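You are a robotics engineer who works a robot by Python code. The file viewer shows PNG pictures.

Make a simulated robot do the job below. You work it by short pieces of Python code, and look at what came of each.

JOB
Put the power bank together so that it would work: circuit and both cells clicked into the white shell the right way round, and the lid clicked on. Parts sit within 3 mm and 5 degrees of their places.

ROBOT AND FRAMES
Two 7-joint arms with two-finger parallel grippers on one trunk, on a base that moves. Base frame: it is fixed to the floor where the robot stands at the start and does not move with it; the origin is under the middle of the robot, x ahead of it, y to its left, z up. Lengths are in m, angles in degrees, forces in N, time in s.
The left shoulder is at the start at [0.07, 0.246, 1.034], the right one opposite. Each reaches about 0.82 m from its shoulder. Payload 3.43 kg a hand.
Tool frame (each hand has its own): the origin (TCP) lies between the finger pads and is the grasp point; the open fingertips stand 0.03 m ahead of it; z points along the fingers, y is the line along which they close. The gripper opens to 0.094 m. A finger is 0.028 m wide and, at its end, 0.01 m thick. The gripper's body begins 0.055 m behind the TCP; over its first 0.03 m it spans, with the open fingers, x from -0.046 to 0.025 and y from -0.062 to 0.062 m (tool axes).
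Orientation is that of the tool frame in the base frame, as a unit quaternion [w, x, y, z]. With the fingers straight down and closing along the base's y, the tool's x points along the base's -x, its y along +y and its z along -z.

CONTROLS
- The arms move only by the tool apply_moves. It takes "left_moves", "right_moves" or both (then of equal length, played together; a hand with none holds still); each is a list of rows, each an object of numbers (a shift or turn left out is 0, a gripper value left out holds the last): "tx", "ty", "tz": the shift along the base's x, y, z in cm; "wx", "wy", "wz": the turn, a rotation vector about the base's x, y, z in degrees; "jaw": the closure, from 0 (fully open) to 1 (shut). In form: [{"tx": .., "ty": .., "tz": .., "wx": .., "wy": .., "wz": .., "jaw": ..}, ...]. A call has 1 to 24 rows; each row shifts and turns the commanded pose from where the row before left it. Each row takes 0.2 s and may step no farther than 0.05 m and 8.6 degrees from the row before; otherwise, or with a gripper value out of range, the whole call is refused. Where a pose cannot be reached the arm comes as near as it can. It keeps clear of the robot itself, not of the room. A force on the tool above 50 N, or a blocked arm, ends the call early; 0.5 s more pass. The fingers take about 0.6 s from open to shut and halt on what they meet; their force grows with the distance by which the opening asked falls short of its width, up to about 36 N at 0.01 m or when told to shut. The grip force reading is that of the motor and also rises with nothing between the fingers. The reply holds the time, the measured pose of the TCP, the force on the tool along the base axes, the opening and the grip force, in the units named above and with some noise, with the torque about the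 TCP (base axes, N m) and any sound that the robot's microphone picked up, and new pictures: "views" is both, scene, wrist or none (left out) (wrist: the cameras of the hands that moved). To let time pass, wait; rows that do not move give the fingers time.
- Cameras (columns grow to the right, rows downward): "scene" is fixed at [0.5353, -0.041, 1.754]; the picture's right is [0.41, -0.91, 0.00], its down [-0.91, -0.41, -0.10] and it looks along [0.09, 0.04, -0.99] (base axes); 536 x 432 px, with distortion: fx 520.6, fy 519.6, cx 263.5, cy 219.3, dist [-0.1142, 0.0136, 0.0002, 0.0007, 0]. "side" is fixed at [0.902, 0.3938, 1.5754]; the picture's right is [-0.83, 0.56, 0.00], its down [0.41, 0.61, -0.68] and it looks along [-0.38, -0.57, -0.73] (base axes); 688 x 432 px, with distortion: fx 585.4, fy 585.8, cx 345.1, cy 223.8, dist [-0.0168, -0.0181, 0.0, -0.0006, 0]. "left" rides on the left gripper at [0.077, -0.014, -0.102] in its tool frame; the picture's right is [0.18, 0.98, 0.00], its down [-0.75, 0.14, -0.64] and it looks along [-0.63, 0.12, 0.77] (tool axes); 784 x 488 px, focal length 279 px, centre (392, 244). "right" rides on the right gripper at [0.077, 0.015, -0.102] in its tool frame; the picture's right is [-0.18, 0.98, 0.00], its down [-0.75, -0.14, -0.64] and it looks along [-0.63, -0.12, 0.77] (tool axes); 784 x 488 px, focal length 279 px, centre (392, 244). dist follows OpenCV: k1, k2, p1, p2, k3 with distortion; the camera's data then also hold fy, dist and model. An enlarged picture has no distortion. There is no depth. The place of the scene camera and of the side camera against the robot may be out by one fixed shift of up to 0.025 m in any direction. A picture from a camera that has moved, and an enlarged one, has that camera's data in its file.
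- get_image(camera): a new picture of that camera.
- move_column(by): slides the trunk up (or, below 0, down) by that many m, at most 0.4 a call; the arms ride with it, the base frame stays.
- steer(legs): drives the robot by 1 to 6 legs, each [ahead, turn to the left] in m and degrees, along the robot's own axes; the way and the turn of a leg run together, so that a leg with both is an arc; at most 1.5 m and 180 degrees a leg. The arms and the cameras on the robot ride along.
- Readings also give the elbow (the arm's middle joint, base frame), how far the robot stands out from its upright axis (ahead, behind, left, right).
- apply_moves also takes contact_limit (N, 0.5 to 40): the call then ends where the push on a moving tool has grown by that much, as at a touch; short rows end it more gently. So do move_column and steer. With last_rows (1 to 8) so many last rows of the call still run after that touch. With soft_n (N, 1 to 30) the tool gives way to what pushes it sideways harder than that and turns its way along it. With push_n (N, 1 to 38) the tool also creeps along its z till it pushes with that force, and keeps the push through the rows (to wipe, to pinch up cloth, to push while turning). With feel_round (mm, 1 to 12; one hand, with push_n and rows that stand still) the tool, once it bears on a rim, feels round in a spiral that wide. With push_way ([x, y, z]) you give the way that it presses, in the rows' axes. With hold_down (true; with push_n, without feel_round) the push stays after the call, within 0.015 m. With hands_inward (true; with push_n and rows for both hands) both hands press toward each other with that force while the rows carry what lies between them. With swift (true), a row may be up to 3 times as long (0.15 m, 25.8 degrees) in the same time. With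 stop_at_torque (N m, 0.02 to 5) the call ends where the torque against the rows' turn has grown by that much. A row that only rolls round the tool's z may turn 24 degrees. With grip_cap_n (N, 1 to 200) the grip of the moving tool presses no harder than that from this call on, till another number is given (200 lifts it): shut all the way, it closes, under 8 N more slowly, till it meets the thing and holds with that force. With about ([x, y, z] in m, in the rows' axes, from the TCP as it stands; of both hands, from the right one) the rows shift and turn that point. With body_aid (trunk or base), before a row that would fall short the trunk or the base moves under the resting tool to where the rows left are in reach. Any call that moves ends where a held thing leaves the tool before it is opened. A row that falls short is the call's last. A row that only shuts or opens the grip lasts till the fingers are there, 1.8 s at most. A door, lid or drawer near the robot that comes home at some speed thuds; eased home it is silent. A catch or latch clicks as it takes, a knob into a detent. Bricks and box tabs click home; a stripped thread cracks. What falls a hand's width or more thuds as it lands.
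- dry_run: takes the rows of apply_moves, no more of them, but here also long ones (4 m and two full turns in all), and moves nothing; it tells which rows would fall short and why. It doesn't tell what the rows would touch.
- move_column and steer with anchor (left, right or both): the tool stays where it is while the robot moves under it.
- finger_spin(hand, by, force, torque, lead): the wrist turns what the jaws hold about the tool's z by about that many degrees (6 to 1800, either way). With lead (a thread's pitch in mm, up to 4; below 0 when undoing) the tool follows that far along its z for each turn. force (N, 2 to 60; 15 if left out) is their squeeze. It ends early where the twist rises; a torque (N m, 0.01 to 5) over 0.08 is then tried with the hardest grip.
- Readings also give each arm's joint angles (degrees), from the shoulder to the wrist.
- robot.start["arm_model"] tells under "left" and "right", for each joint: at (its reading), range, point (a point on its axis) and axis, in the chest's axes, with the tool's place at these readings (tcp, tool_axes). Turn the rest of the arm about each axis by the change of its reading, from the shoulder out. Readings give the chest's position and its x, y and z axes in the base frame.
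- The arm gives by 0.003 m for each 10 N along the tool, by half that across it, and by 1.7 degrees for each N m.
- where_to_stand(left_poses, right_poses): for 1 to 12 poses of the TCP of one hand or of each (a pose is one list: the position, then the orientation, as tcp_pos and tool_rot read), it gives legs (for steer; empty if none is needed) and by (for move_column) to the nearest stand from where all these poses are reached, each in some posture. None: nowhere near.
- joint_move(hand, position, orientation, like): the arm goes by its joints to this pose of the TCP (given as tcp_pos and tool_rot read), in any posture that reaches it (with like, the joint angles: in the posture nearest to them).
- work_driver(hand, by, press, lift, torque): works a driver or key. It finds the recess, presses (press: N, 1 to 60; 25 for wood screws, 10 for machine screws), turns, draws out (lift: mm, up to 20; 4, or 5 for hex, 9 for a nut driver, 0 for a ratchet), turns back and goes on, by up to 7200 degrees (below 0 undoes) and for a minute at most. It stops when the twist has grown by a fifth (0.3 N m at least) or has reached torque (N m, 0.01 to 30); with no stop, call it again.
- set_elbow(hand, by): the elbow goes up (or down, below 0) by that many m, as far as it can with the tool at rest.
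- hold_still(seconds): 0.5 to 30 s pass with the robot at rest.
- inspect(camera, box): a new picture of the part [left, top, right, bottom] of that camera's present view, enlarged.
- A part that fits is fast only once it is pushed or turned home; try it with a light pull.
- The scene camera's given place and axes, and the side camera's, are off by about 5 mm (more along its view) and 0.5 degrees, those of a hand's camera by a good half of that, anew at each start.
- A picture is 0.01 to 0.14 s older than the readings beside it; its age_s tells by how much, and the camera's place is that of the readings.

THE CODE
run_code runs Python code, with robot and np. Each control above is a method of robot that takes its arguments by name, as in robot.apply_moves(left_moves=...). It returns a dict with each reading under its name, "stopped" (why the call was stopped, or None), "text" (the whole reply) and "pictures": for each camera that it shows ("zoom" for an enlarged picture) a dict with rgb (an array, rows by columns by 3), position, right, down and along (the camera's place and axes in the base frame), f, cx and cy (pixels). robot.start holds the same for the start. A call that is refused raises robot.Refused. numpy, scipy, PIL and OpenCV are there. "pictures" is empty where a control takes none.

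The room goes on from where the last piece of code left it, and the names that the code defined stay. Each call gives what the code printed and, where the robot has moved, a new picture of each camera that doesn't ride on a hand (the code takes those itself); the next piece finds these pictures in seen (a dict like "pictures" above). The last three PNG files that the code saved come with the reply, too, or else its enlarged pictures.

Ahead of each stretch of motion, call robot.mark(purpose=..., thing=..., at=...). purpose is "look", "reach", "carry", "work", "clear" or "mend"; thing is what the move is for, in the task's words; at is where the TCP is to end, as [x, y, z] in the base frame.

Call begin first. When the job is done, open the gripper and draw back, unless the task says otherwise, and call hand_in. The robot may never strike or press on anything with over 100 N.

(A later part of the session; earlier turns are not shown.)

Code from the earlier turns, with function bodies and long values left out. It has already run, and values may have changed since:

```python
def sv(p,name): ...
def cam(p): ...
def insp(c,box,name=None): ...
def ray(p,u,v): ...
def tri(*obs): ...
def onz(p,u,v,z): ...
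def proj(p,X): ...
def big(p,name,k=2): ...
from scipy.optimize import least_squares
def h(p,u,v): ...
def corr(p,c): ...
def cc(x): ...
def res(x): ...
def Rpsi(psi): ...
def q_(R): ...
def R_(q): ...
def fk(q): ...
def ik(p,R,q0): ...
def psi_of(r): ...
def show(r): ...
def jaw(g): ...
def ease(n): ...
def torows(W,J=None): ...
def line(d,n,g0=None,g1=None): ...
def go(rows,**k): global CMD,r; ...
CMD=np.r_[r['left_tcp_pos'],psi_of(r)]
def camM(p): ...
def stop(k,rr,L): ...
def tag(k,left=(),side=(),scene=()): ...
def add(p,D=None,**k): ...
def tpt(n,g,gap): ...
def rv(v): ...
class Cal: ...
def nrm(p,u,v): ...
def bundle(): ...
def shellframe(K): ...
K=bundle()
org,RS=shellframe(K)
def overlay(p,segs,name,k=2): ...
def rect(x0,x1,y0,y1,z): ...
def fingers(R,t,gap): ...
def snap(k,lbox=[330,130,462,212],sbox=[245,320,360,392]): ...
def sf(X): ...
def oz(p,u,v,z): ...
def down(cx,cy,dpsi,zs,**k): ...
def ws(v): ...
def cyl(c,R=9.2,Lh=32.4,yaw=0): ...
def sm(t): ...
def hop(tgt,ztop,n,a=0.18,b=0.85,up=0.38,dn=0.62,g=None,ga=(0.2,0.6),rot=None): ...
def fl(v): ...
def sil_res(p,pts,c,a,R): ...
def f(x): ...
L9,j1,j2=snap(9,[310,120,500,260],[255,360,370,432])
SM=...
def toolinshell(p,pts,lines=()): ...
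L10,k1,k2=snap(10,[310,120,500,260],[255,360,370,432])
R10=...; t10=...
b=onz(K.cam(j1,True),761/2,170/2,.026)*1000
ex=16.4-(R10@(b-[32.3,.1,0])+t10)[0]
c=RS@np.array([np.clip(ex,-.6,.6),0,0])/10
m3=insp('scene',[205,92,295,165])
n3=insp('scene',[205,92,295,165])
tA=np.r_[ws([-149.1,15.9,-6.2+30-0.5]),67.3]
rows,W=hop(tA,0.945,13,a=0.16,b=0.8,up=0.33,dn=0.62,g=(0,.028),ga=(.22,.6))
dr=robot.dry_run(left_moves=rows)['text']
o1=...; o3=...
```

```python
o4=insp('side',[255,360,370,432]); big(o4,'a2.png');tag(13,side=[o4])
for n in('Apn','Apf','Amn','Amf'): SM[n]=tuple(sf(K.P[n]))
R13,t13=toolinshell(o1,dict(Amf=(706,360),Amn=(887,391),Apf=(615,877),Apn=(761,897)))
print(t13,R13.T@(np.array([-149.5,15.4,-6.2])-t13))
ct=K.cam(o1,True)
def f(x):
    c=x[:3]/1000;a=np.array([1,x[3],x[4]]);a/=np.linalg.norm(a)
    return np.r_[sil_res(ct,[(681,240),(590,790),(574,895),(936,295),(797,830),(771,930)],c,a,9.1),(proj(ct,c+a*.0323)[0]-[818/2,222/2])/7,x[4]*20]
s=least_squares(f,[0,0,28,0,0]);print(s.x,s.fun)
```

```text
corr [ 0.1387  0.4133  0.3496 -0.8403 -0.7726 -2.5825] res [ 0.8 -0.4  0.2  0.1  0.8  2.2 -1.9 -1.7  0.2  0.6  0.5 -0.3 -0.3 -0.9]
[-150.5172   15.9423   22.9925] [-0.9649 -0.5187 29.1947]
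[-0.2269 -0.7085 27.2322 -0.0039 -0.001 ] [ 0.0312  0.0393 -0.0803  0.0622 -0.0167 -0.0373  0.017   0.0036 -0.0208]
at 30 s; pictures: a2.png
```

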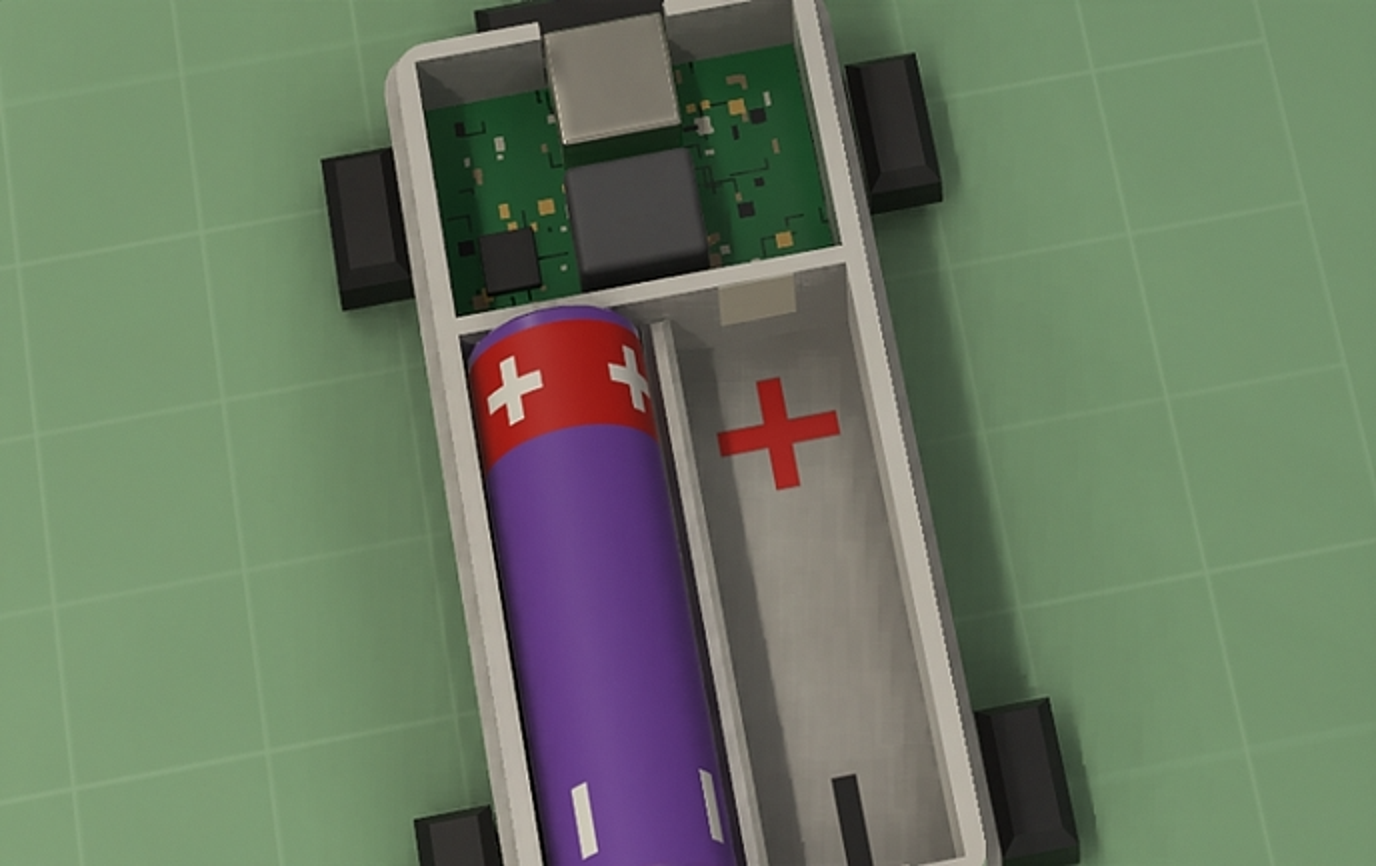

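```python
for a,b in [((634,379),(514,390)),((571,443),(633,378)),((405,144),(585,820)),((341,210),(711,805))]:
    print(sf(tri(h(K.cam(o3),*a),h(K.cam(o4),*b))[0]))
c=RS@np.array([0,-.4,0])/10
go([dict(tx=float(c[0]),ty=float(c[1]),tz=-.08,jaw=jaw(.023)),dict(jaw=1.0)])
L14,p1,p2=snap(14,[300,110,490,255],[250,265,365,337])
t=np.r_[ws([16.7,10.8,40.5]),-112.6]
def rot(t):
    w=np.r_[0.15,.6,np.ones(20),.8,.3];return np.r_[0,np.cumsum(w)]/w.sum()
rows,W=hop(t,0.948,24,a=0.08,b=0.95,up=0.2,dn=0.8,rot=rot)
rows[0]['wz'],rows[-1]['wz']=0.0,rows[-1]['wz']+rows[0]['wz']
print(W);print(robot.dry_run(left_moves=rows)['text'])
```

```text
[ -7.1595 -16.4224   4.0197]
[-7.3126 -3.9768  1.6104]
[ 40.1621 -16.0524   4.0229]
[39.9893 -3.3393  1.4981]
t 30.9 pos [0.6537, -0.0537, 0.9138] psi 67.41 tilt [0. 0.] F [-0.6, 0.1, 0.5] T [-0.01, 0.03, 0.0] gap 0.017 grip 36.2 stopped None
  q [161.4, -9.5, 6.2, 110.1, 24.9, -59.1, 109.7] chest [0.1576, -0.0325, 1.0336]
  > left joints allow a turn about the tool's z of: [360.0, -40.0]
  CMD [ 0.6539 -0.0535  0.9156 67.3   ]
[[   0.6539   -0.0535    0.9156   67.3   ]
 [   0.6539   -0.0535    0.9192   66.065 ]
 [   0.6539   -0.0535    0.9278   61.1249]
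 [   0.6544   -0.0524    0.9377   52.8915]
 [   0.6558   -0.0493    0.9456   44.6581]
 [   0.6579   -0.0446    0.948    36.4247]
 [   0.6607   -0.0384    0.948    28.1913]
 [   0.664    -0.031     0.948    19.9579]
 [   0.6678   -0.0225    0.948    11.7245]
 [   0.672    -0.0131    0.948     3.4911]
 [   0.6765   -0.0031    0.948    -4.7423]
 [   0.6812    0.0075    0.948   -12.9757]
 [   0.6861    0.0182    0.948   -21.2092]
 [   0.6909    0.0291    0.948   -29.4426]
 [   0.6957    0.0398    0.948   -37.676 ]
 [   0.7004    0.0503    0.948   -45.9094]
 [   0.7048    0.0601    0.948   -54.1428]
 [   0.7089    0.0693    0.948   -62.3762]
 [   0.7126    0.0775    0.948   -70.6096]
 [   0.7158    0.0846    0.948   -78.843 ]
 [   0.7184    0.0904    0.9469  -87.0764]
 [   0.7203    0.0947    0.9434  -95.3098]
 [   0.7214    0.0972    0.939  -103.5432]
 [   0.7217    0.0978    0.9352 -110.13  ]
 [   0.7217    0.0978    0.9336 -112.6   ]]
every row is in reach
at 31 s; pictures: scene, side, h.png, s.png
```

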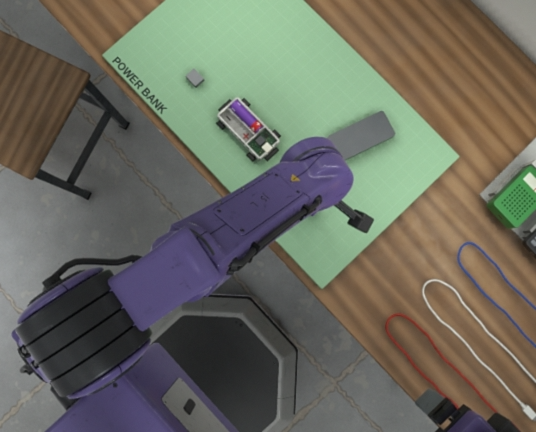

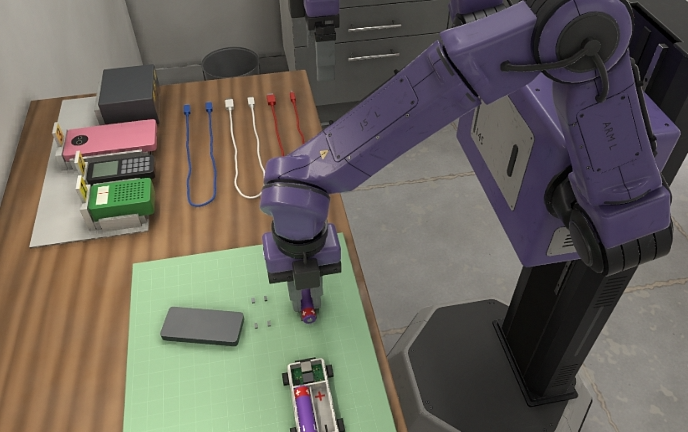

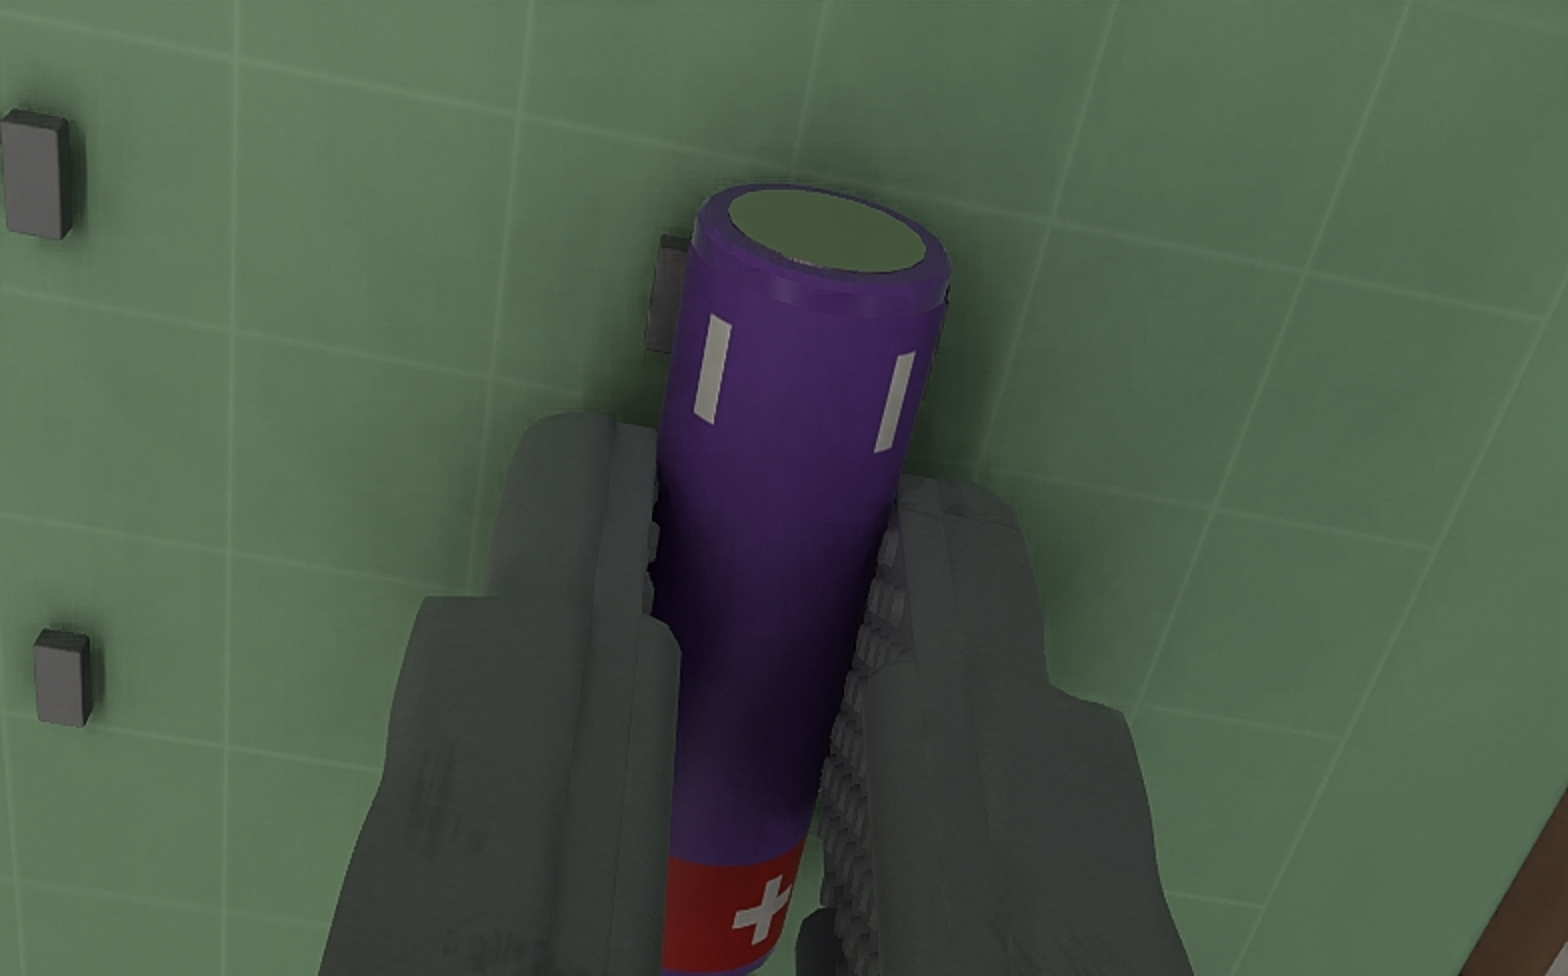

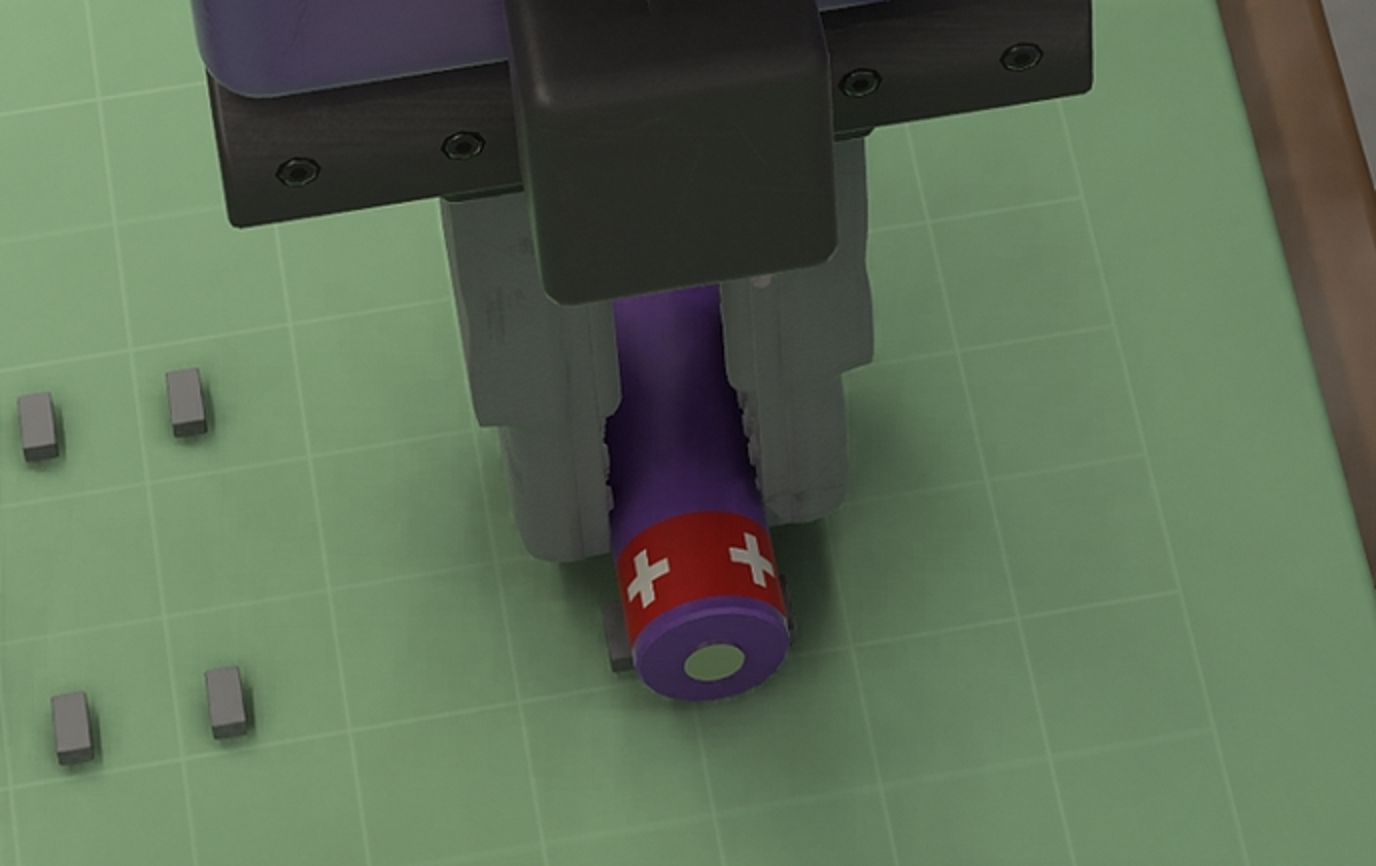

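```python
t=np.r_[ws([16.5,10.8,42.5]),-112.6]
rows,W=hop(t,0.948,24,a=0.08,b=0.95,up=0.2,dn=0.8,rot=rot)
rows[0]['wz'],rows[-1]['wz']=0.0,rows[-1]['wz']+rows[0]['wz']
robot.mark(purpose='carry',thing='second cell',at=fl(ws([16.5,10.8,36])))
go(rows)
L15,q1,q2=snap(15,[290,115,490,265],[255,360,370,432])
q3=insp('scene',[205,92,295,165]); big(q3,'a1.png');tag(15,scene=[q3])
```

```text
t 36.2 pos [0.7228, 0.0978, 0.9348] psi -112.59 tilt [-0.16  0.03] F [0.0, 0.5, -0.7] T [0.01, 0.03, 0.02] gap 0.017 grip 35.9 stopped None
  q [157.9, 51.9, 20.6, 107.1, -31.2, -89.4, -35.8] chest [0.1578, -0.0322, 1.0342]
  > left joints allow a turn about the tool's z of: [150.0, -270.0]
  CMD [   0.7217    0.0977    0.9356 -112.6   ]
at 36 s; pictures: scene, side, h.png, s.png, a1.png
```

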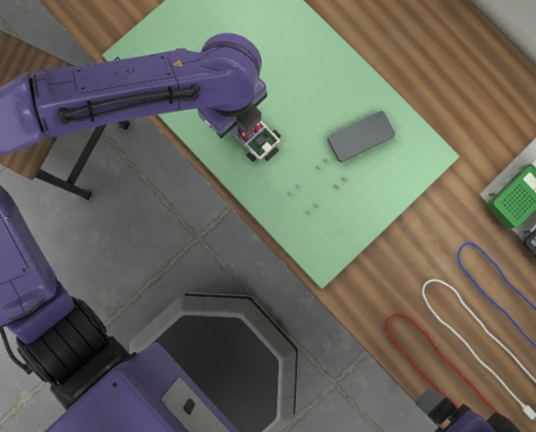

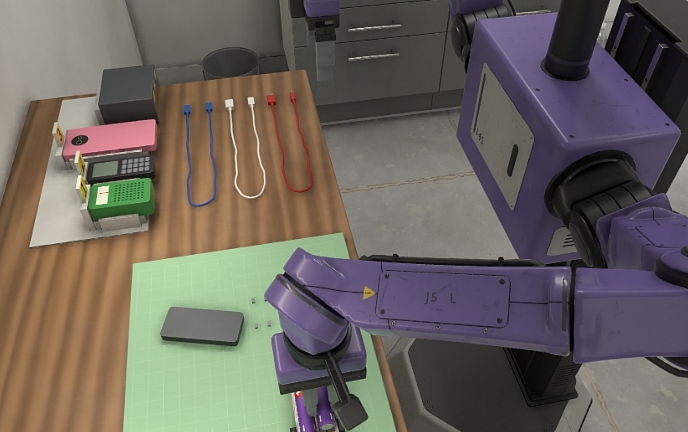

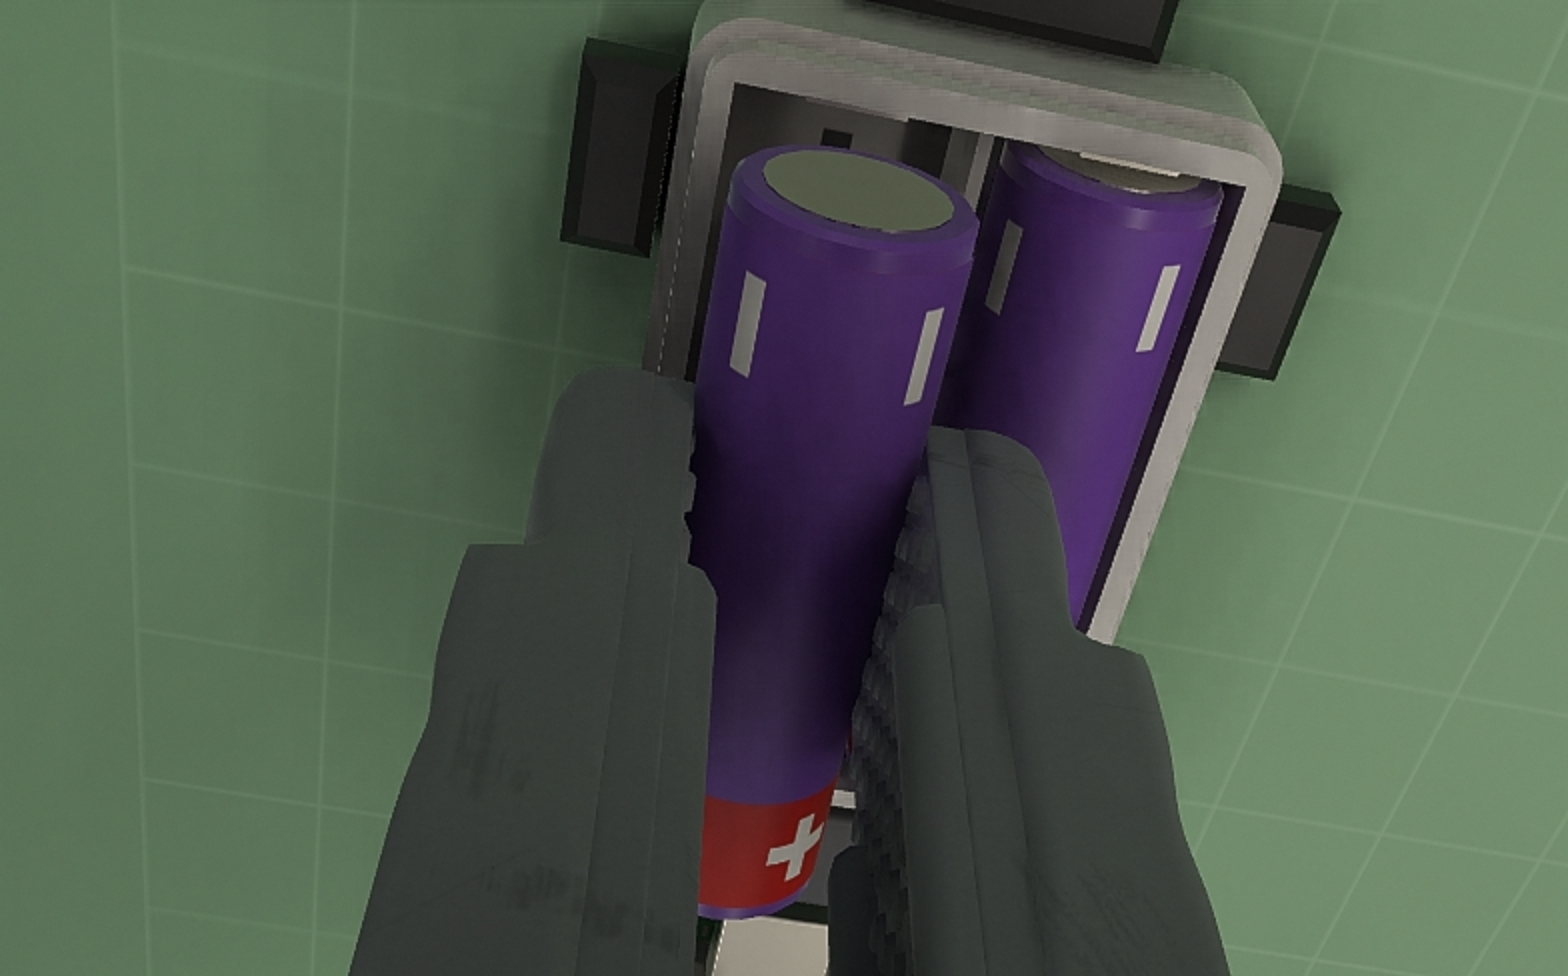

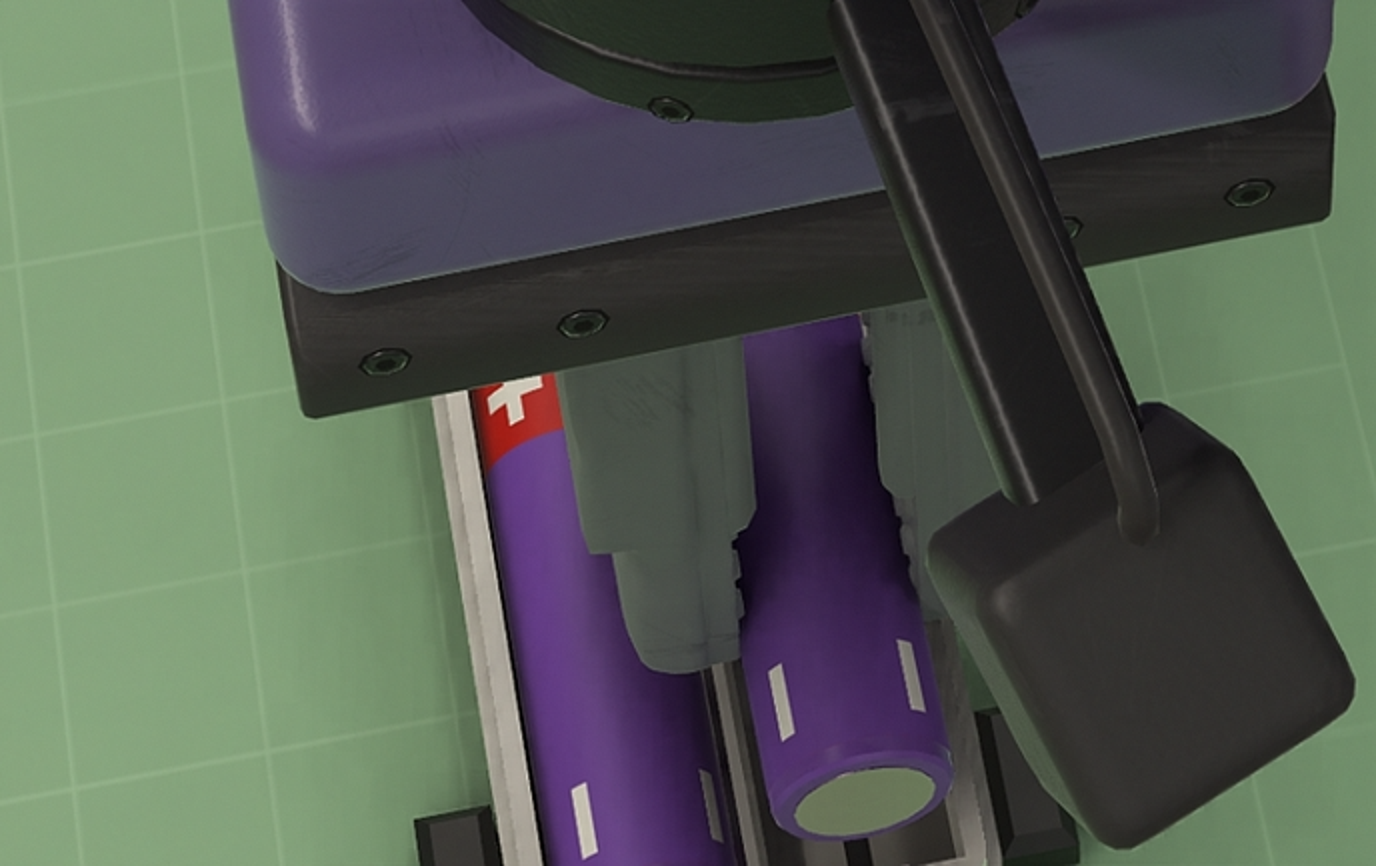

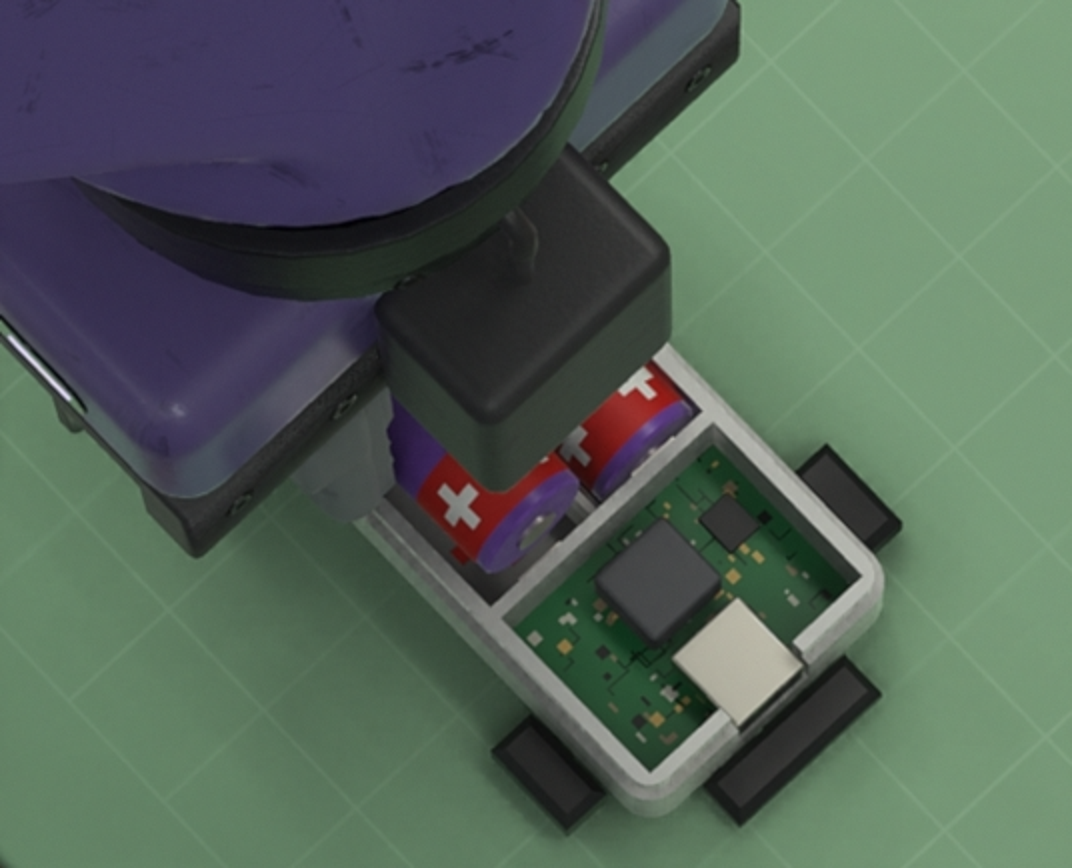

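```python
R15,t15=toolinshell(q1,dict(S7=(735,83),S8=(1246,186)),[(1,-20.7,(1087,633)),(0,-16.8,(843,791)),(0,-19,(843,808)),(1,20.7,(685,375))])
print(t15,R15[:,0])
for z in (.027,.028,.029):
    b=onz(K.cam(q1,True),858/2,191/2,z)*1000;print(b,R15@b+t15,R15@(b-[64.6,0,0])+t15)
for z in (13,14,15): print(oz(q2,865,802,z),oz(q3,537,531,z))
print(oz(o3,175,276,0),oz(o3,385,82,0),oz(o3,700,411,0),oz(o3,491,605,0),oz(o3,862,575,0),oz(o3,650,771,0))
```

```text
corr [ 0.8359  1.8625 -0.3804  1.2824  0.3002 -0.8658] res [-0.1 -0.7 -0.2  0.2 -0.4  0.   0.3  0.2  1.2  2.7 -0.5  0.4  0.1 -0.3]
[16.8963 10.8639 41.8959] [1.     0.0005 0.0003]
[31.6364 -0.1297 27.    ] [48.5414 11.1038 14.907 ] [-16.0585  11.0689  14.8857]
[31.2817 -0.0247 28.    ] [48.1871 11.002  13.9065] [-16.4129  10.9671  13.8852]
[30.927   0.0803 29.    ] [47.8328 10.9003 12.906 ] [-16.7672  10.8654  12.8848]
[47.8108 11.0574 13.    ] [-15.762   10.0168  13.    ]
[48.2565 10.9984 14.    ] [-15.9728  10.1741  14.    ]
[48.7022 10.9395 15.    ] [-16.1836  10.3313  15.    ]
[49.5393 20.3878  0.    ] [ 49.9318 -20.8599   0.    ] [-16.1229 -20.8675   0.    ] [-16.4088  20.0509   0.    ] [-49.2635 -21.3876   0.    ] [-49.3677  19.9278   0.    ]
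at 36 s; pictures: none, as the robot has not moved
```

```python
robot.mark(purpose='carry',thing='second cell',at=fl(ws([16.5,10.8,36])))
down(0.2,0,0,[1.5,4,6.0],contact_limit=3)
L16,s1,s2=snap(16,[290,115,490,265],[255,360,370,432])
s3=insp('scene',[205,92,295,165]); big(s3,'a1.png');tag(16,scene=[s3])
```

```text
t 37.4 pos [0.7213, 0.0975, 0.928] psi -112.59 tilt [-0.06  0.1 ] F [0.1, -0.8, -0.6] T [0.02, -0.02, 0.03] gap 0.017 grip 35.9 stopped None
  q [157.4, 52.1, 20.4, 107.5, -32.1, -88.5, -35.9] chest [0.1578, -0.0323, 1.0342]
  > left joints allow a turn about the tool's z of: [150.0, -280.0]
  CMD [   0.7217    0.0978    0.9296 -112.6   ]
at 37 s; pictures: scene, side, h.png, s.png, a1.png
```

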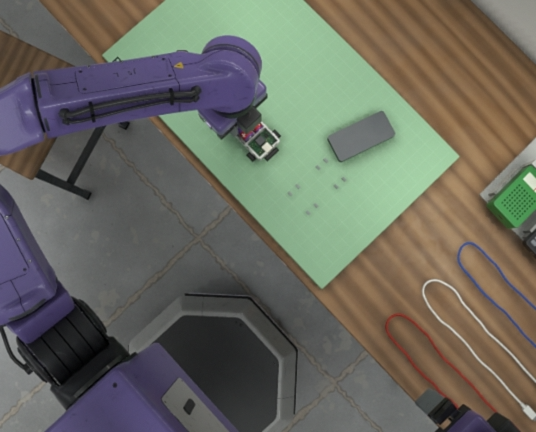

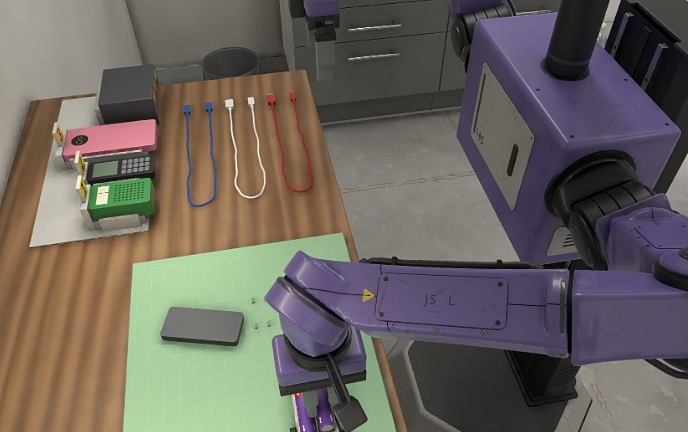

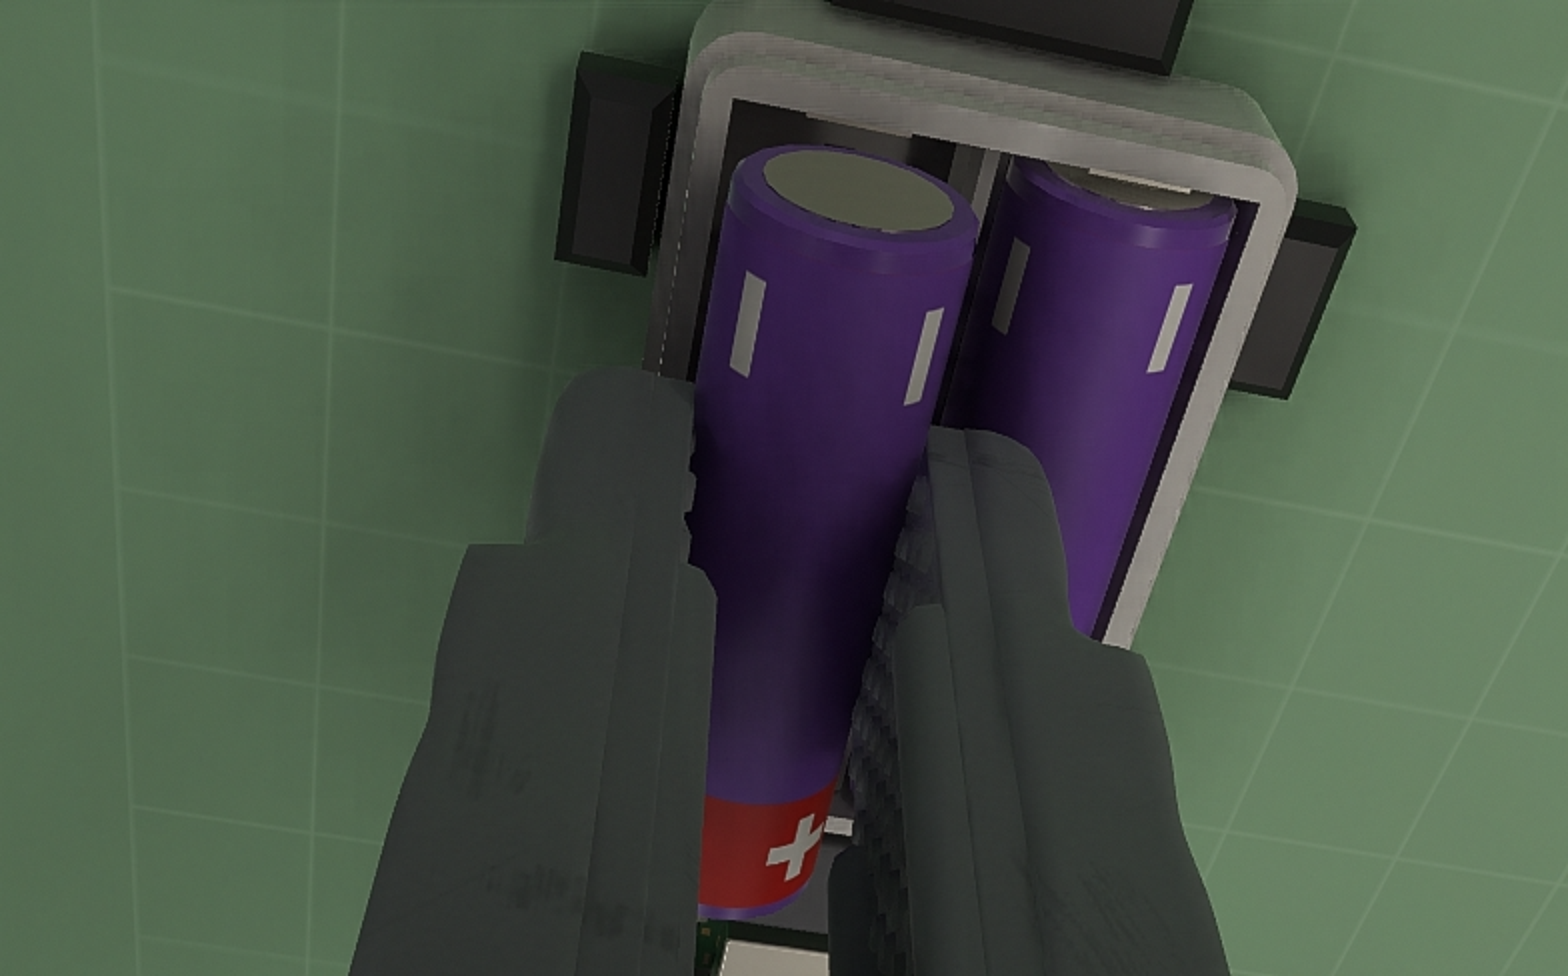

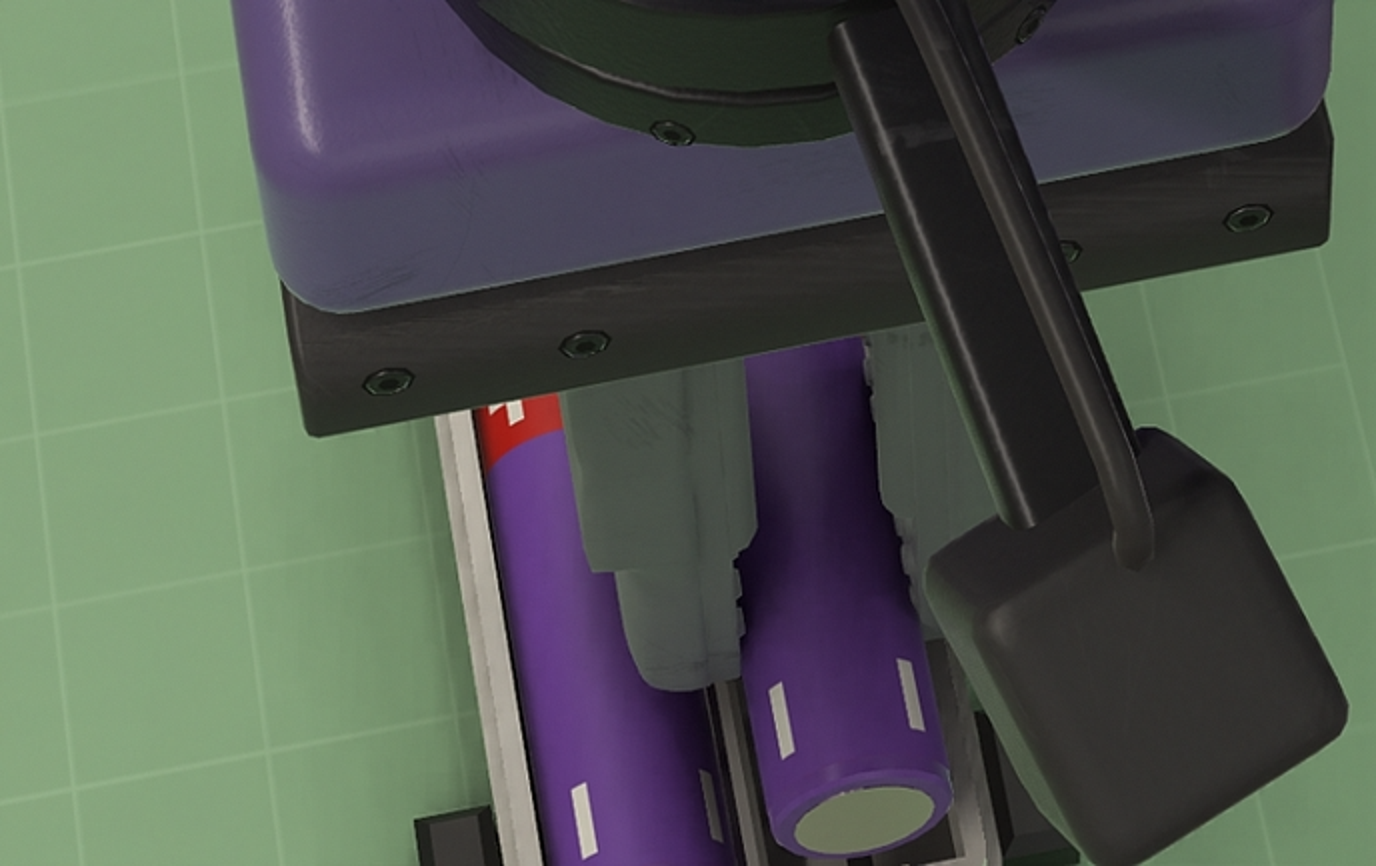

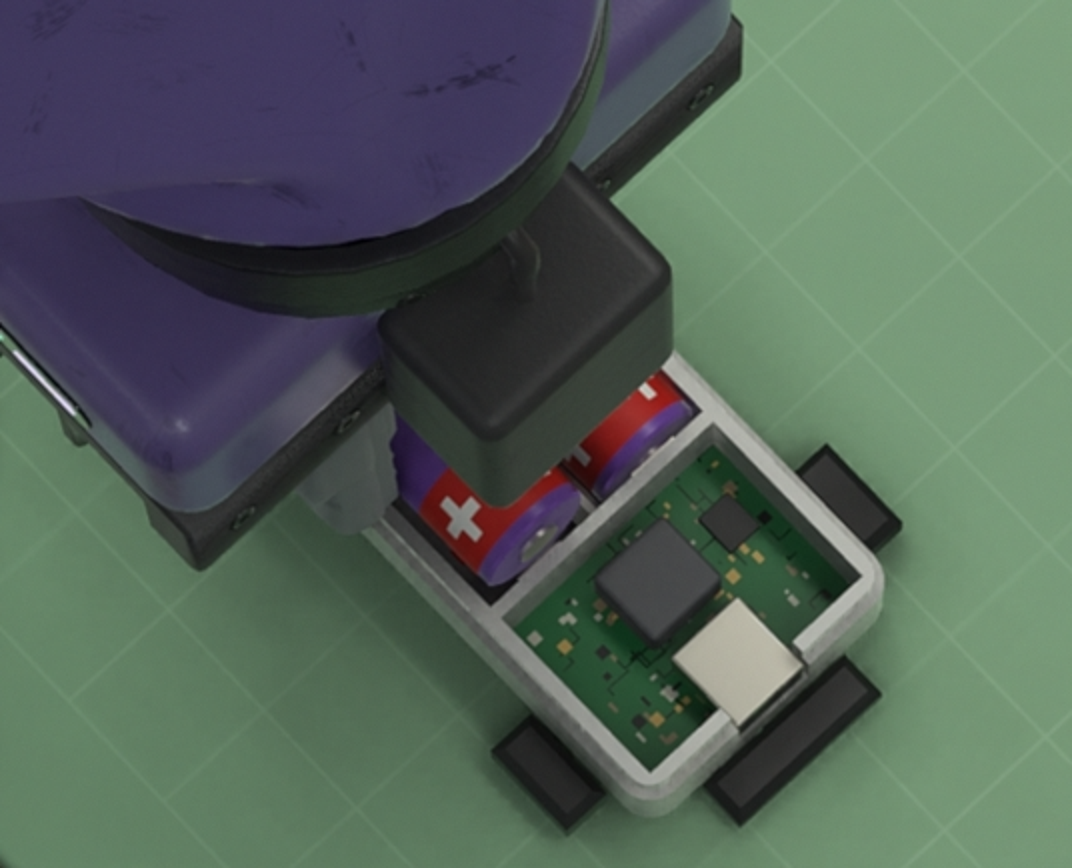

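```python
R16,t16=toolinshell(s1,dict(S7=(733,98),S8=(1260,203)),[(1,-20.7,(1103,641)),(0,-16.8,(840,817)),(0,-19,(840,834))])
print(t16,R16[:,0])
for z in (.027,.028,.029):
    b=onz(K.cam(s1,True),858/2,191/2,z)*1000;print(b,R16@b+t16,R16@(b-[64.6,0,0])+t16)
for z in (7,8,9): print(oz(s2,864,820,z),oz(s3,540,543,z))
```

```text
corr [ 0.1983  2.0779  0.9413  1.2654  2.6484 -3.0328] res [ 0.5 -0.7  0.2 -0.2 -1.1  0.3  0.8  0.3  3.   1.3  0.4  0.9 -1. ]
[16.4182 10.9132 36.8362] [ 1.     -0.0013 -0.0009]
[31.6364 -0.1297 27.    ] [48.031  11.0839  9.8087] [-16.5689  11.1649   9.8658]
[31.2817 -0.0247 28.    ] [47.6753 10.9823  8.8087] [-16.9247  11.0633   8.8658]
[30.927   0.0803 29.    ] [47.3195 10.8808  7.8087] [-17.2804  10.9618   7.8658]
[46.9376 10.9864  7.    ] [-16.0507   9.9412   7.    ]
[47.3807 10.9281  8.    ] [-16.2597  10.0974   8.    ]
[47.8237 10.8698  9.    ] [-16.4687  10.2536   9.    ]
at 37 s; pictures: none, as the robot has not moved
```

```python
c=RS@np.array([0.9,0,0])/10
go([dict(tx=float(c[0]),ty=float(c[1]),tz=-.12),dict(),dict(jaw=jaw(.0215))])
L17,t1,t2=snap(17,[290,115,490,265],[255,360,370,432])
t3=insp('scene',[205,92,295,165]); big(t3,'a1.png');tag(17,scene=[t3])
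```

```text
t 38.2 pos [0.7215, 0.0975, 0.9275] psi -112.59 tilt [-0.06  0.1 ] F [-0.7, -0.1, -0.9] T [0.01, 0.0, -0.01] gap 0.0217 grip 0.0 stopped None
  q [157.3, 52.1, 20.4, 107.4, -32.1, -88.4, -35.9] chest [0.1577, -0.0323, 1.0342]
  > left_mean force: [-0.01, -0.26, -0.19]
  > left joints allow a turn about the tool's z of: [150.0, -280.0]
  CMD [   0.7221    0.0987    0.9284 -112.6   ]
at 38 s; pictures: scene, side, h.png, s.png, a1.png
```

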